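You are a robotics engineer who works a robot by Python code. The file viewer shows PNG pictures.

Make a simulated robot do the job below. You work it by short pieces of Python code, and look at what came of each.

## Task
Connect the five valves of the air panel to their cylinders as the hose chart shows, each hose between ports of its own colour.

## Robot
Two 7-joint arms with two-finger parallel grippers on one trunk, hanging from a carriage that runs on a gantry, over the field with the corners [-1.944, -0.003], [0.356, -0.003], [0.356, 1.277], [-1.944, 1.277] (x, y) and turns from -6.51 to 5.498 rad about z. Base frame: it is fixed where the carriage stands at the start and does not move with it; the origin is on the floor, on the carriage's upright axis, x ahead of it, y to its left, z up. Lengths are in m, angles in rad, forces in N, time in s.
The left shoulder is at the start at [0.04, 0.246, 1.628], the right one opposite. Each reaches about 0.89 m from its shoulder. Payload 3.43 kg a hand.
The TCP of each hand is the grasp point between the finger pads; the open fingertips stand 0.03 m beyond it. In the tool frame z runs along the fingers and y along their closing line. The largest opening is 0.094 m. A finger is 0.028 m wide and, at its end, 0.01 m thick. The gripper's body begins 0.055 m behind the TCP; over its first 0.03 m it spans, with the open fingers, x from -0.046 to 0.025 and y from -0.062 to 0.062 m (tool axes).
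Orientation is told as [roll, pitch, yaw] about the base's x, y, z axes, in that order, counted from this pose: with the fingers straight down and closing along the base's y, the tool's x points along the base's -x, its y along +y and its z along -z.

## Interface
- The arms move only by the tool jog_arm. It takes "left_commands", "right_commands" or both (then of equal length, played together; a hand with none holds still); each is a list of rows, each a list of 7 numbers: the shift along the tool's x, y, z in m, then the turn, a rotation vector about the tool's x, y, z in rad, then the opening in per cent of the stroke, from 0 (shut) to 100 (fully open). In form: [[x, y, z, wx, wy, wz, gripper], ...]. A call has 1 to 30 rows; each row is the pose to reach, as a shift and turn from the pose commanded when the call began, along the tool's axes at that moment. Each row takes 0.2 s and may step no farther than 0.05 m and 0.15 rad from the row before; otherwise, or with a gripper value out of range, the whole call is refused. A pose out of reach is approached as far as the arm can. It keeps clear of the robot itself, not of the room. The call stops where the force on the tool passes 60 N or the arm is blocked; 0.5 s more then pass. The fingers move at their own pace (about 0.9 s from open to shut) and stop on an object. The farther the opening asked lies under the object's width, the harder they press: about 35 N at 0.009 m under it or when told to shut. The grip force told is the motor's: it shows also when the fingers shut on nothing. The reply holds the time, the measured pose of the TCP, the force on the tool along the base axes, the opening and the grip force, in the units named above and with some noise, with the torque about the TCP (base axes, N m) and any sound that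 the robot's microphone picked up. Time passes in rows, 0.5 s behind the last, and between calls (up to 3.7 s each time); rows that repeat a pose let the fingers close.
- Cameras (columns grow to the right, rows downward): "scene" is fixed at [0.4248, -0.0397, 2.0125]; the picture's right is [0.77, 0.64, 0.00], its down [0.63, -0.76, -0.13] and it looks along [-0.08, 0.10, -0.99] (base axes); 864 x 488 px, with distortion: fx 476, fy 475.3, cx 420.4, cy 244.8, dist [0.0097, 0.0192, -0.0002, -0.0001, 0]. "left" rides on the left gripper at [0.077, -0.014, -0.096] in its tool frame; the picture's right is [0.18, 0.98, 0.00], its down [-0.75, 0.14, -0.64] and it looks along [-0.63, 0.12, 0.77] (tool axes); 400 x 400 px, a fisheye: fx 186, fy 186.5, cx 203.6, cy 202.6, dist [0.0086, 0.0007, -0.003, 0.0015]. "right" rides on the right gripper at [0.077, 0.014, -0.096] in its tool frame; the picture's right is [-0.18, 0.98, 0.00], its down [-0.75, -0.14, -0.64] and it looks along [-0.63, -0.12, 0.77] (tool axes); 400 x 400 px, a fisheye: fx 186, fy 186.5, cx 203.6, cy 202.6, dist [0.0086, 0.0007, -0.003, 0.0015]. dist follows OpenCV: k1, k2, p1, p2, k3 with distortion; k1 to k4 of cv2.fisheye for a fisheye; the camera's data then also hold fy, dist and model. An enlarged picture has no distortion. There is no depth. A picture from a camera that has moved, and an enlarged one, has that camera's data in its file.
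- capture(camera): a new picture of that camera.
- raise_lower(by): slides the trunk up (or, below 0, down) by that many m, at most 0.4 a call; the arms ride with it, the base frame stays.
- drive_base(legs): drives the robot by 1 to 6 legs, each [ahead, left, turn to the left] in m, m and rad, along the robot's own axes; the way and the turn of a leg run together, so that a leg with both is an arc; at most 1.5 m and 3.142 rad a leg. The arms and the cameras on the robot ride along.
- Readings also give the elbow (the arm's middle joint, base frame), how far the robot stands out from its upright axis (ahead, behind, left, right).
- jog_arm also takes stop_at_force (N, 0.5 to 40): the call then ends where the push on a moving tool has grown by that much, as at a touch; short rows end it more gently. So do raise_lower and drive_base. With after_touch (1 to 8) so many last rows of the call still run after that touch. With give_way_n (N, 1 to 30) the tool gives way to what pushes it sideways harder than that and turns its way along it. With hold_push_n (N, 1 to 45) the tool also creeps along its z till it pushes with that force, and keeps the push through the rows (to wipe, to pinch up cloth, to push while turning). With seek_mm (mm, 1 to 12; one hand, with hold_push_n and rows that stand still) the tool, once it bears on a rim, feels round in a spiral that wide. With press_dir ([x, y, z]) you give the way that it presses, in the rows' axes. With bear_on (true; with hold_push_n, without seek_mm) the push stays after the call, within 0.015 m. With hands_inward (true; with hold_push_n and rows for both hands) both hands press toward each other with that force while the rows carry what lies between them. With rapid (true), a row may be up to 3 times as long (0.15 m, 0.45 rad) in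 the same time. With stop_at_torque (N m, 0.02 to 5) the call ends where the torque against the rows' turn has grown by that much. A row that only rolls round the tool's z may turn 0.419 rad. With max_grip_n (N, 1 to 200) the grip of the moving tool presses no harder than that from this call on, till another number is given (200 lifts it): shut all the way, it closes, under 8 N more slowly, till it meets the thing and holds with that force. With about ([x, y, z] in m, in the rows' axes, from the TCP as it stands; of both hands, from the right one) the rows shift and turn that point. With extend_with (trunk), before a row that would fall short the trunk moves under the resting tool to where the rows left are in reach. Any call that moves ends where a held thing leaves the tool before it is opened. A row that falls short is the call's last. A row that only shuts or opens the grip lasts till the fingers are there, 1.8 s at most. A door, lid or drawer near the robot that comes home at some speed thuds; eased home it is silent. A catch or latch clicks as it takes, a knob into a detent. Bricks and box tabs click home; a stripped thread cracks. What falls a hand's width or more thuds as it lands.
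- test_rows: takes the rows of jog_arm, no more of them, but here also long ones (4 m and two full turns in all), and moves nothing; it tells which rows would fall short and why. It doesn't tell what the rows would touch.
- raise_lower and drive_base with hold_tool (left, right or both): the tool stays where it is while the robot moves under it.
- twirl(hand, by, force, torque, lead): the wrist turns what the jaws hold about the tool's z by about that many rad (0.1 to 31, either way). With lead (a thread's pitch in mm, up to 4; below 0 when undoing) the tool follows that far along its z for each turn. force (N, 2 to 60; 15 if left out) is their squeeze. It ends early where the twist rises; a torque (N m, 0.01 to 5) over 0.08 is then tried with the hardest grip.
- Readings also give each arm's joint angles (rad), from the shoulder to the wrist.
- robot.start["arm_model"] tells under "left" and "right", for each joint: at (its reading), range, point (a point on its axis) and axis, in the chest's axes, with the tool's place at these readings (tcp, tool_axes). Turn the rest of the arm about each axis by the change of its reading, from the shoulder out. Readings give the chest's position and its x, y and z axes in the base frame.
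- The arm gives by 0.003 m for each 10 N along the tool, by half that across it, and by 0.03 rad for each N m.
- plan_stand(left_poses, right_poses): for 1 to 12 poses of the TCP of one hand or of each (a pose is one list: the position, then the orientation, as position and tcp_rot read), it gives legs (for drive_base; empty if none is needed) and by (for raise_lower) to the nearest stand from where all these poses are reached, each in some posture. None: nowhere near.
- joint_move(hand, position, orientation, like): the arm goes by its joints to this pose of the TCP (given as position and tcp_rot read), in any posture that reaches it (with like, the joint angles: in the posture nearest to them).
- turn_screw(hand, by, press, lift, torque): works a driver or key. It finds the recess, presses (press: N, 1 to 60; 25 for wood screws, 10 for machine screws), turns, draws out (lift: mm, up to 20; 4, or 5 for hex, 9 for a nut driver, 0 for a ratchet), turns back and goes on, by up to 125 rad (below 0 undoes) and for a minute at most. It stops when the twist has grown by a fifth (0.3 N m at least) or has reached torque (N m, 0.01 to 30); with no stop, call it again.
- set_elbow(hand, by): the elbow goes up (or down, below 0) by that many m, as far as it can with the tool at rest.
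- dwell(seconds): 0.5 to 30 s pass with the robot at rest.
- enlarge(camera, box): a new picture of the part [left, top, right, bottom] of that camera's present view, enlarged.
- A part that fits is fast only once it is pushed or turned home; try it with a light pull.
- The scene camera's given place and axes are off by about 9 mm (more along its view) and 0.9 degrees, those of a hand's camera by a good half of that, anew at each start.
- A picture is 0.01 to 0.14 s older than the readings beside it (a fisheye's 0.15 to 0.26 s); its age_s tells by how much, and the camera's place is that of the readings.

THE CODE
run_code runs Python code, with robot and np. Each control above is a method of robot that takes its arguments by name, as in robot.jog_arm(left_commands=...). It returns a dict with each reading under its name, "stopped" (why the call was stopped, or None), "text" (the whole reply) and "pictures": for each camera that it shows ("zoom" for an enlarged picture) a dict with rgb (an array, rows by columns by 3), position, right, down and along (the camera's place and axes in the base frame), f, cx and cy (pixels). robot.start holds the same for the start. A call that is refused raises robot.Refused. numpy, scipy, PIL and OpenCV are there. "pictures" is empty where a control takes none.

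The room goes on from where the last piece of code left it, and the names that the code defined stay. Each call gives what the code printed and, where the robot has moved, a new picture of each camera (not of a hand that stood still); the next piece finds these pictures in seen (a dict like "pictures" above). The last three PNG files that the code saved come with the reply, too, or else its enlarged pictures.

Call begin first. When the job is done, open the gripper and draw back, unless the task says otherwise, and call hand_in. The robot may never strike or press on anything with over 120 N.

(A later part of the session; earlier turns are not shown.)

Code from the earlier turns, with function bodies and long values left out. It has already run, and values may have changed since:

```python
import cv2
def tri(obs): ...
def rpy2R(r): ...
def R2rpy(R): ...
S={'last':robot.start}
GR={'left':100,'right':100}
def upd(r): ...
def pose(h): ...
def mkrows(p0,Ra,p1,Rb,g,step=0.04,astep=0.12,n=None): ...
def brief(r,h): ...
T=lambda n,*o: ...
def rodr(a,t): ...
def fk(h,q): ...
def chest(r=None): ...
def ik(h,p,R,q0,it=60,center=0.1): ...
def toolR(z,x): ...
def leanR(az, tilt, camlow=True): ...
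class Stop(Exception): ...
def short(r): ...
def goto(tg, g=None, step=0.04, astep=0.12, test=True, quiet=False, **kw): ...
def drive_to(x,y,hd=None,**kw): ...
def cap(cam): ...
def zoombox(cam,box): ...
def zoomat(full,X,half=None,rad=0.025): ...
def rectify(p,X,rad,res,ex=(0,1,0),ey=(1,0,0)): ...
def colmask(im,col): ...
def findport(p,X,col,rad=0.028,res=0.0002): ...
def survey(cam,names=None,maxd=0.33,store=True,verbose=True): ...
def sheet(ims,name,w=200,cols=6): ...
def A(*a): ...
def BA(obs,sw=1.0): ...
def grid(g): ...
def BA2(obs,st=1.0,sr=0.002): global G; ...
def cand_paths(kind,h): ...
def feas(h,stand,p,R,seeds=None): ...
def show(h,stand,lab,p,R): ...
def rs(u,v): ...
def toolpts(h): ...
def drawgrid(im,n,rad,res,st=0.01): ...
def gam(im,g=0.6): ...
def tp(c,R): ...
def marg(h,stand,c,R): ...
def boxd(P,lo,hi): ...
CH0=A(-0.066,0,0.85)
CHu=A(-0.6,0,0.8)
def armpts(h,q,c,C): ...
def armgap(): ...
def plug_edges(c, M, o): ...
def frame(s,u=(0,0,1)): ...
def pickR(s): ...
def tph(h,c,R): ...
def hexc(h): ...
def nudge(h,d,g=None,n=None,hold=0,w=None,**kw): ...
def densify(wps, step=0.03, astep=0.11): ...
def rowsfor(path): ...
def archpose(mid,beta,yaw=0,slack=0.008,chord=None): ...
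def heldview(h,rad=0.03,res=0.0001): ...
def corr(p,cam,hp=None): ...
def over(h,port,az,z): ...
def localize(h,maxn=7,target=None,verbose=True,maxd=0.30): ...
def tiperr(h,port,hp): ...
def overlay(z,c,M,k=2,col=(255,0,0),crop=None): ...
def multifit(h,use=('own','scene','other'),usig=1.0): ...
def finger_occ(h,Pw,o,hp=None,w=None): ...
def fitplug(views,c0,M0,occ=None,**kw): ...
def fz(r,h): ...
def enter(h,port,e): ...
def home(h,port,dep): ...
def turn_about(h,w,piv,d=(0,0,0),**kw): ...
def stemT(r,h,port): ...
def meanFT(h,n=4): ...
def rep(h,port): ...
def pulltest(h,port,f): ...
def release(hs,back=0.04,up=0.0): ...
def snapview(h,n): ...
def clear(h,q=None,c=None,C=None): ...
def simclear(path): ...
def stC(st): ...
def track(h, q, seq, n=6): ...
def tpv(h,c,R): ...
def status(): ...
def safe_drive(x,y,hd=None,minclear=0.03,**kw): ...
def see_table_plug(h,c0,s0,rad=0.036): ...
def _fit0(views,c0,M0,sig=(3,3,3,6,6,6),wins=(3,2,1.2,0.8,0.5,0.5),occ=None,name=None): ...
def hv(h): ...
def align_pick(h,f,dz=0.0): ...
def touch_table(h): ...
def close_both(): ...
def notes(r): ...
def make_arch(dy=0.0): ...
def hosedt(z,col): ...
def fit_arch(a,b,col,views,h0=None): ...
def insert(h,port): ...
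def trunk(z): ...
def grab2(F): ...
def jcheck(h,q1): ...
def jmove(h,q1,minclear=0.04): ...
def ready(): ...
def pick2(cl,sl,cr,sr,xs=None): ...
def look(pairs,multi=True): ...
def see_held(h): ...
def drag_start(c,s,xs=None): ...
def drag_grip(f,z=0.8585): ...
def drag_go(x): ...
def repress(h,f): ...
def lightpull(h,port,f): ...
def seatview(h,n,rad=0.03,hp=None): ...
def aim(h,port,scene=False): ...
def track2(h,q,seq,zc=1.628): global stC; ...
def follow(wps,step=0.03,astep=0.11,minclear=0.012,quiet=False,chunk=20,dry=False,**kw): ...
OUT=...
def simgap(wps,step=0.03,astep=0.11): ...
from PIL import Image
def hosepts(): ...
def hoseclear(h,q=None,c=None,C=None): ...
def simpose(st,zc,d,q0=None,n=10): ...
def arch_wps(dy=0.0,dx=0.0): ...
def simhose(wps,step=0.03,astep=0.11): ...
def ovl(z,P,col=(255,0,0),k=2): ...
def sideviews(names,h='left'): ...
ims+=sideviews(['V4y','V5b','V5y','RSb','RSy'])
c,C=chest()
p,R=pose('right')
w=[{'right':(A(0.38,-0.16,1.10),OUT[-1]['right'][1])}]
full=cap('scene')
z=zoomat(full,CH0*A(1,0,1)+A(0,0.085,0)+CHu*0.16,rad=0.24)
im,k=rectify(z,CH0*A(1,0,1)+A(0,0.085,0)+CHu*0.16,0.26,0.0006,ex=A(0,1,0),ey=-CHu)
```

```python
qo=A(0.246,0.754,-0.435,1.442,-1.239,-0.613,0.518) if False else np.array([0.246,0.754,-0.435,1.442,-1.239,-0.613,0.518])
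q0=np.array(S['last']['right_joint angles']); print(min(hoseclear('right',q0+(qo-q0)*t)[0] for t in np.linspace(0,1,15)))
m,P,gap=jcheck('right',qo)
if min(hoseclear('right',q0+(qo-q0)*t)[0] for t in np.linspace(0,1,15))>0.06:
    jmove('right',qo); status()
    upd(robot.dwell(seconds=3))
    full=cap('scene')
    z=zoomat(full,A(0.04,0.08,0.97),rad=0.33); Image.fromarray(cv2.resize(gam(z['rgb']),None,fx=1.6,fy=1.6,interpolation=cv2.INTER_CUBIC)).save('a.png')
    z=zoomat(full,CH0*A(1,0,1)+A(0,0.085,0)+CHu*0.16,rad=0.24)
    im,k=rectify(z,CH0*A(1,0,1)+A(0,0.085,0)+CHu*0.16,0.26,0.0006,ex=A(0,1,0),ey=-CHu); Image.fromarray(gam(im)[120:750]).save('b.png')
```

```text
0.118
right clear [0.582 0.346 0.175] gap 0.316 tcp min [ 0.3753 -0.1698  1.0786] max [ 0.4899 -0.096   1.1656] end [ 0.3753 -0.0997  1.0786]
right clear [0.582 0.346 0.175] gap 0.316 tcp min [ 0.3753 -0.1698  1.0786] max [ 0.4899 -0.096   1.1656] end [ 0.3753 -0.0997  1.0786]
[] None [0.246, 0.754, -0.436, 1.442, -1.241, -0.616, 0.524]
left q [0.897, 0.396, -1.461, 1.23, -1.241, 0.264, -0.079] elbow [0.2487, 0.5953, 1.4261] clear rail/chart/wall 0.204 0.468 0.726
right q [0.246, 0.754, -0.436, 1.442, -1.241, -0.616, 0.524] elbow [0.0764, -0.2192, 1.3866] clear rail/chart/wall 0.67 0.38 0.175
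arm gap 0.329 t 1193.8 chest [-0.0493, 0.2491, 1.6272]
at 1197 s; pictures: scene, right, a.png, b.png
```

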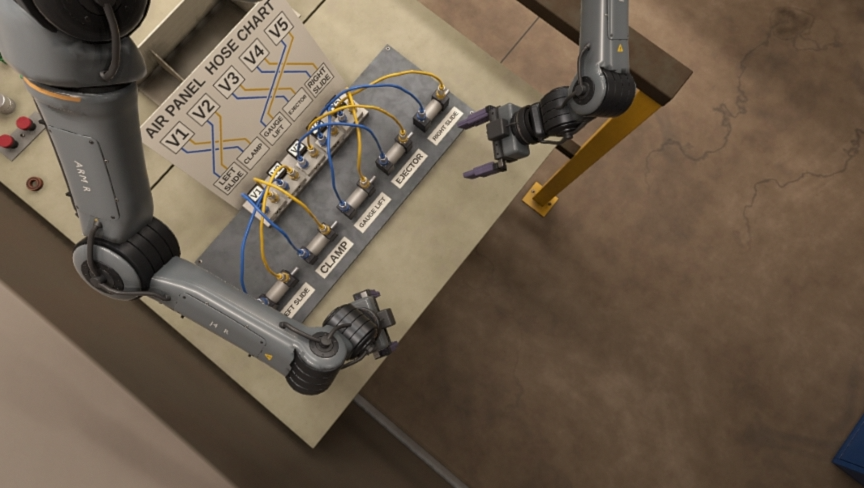

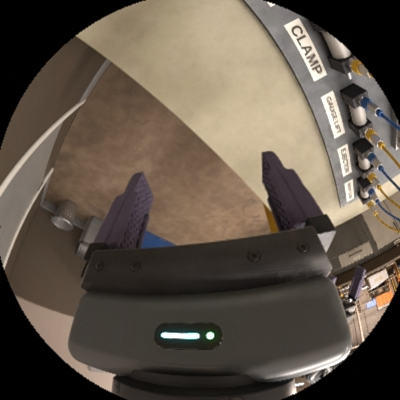

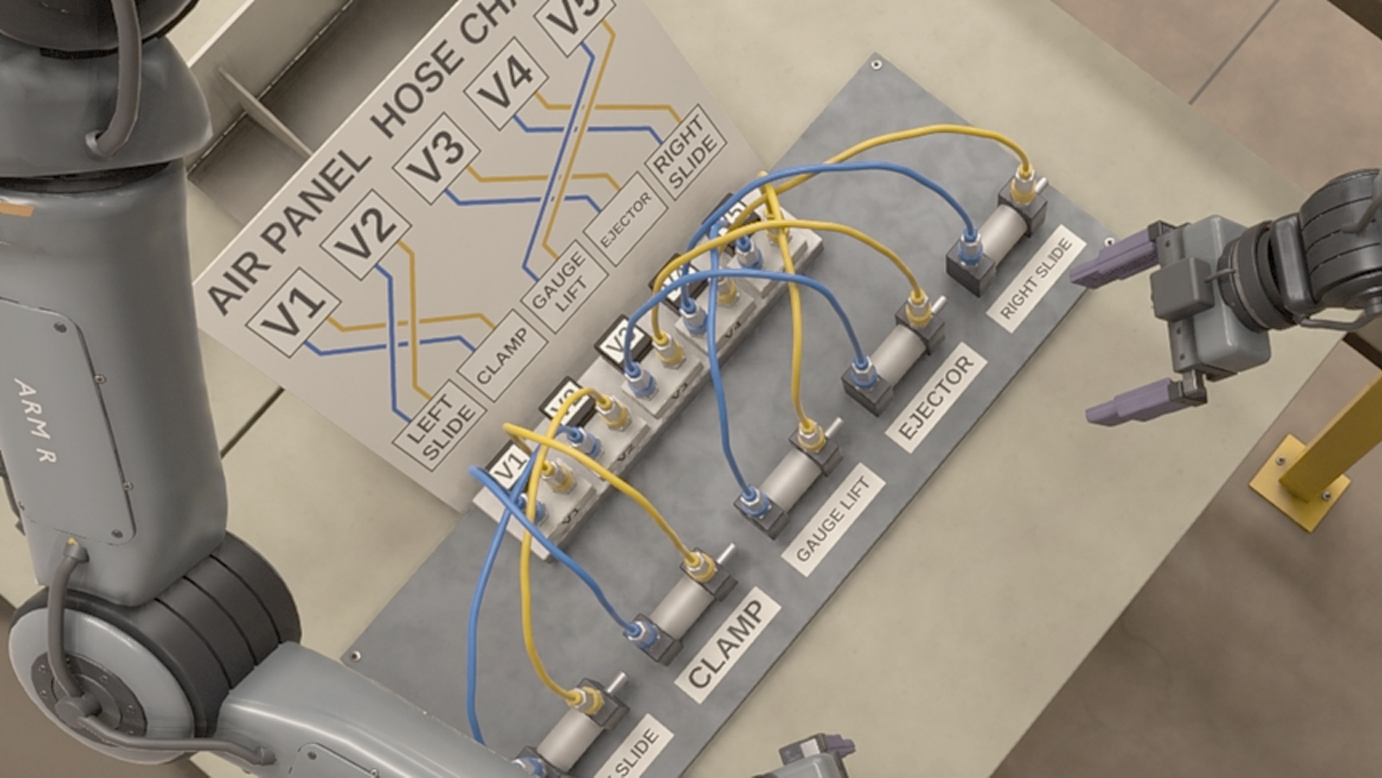

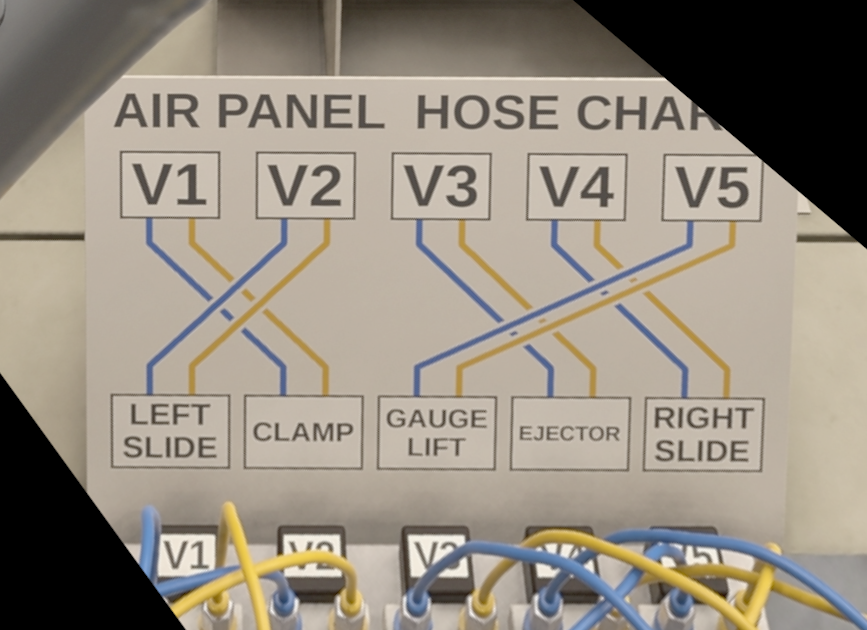

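Request:
hand_in()

```text
Handed in.
```

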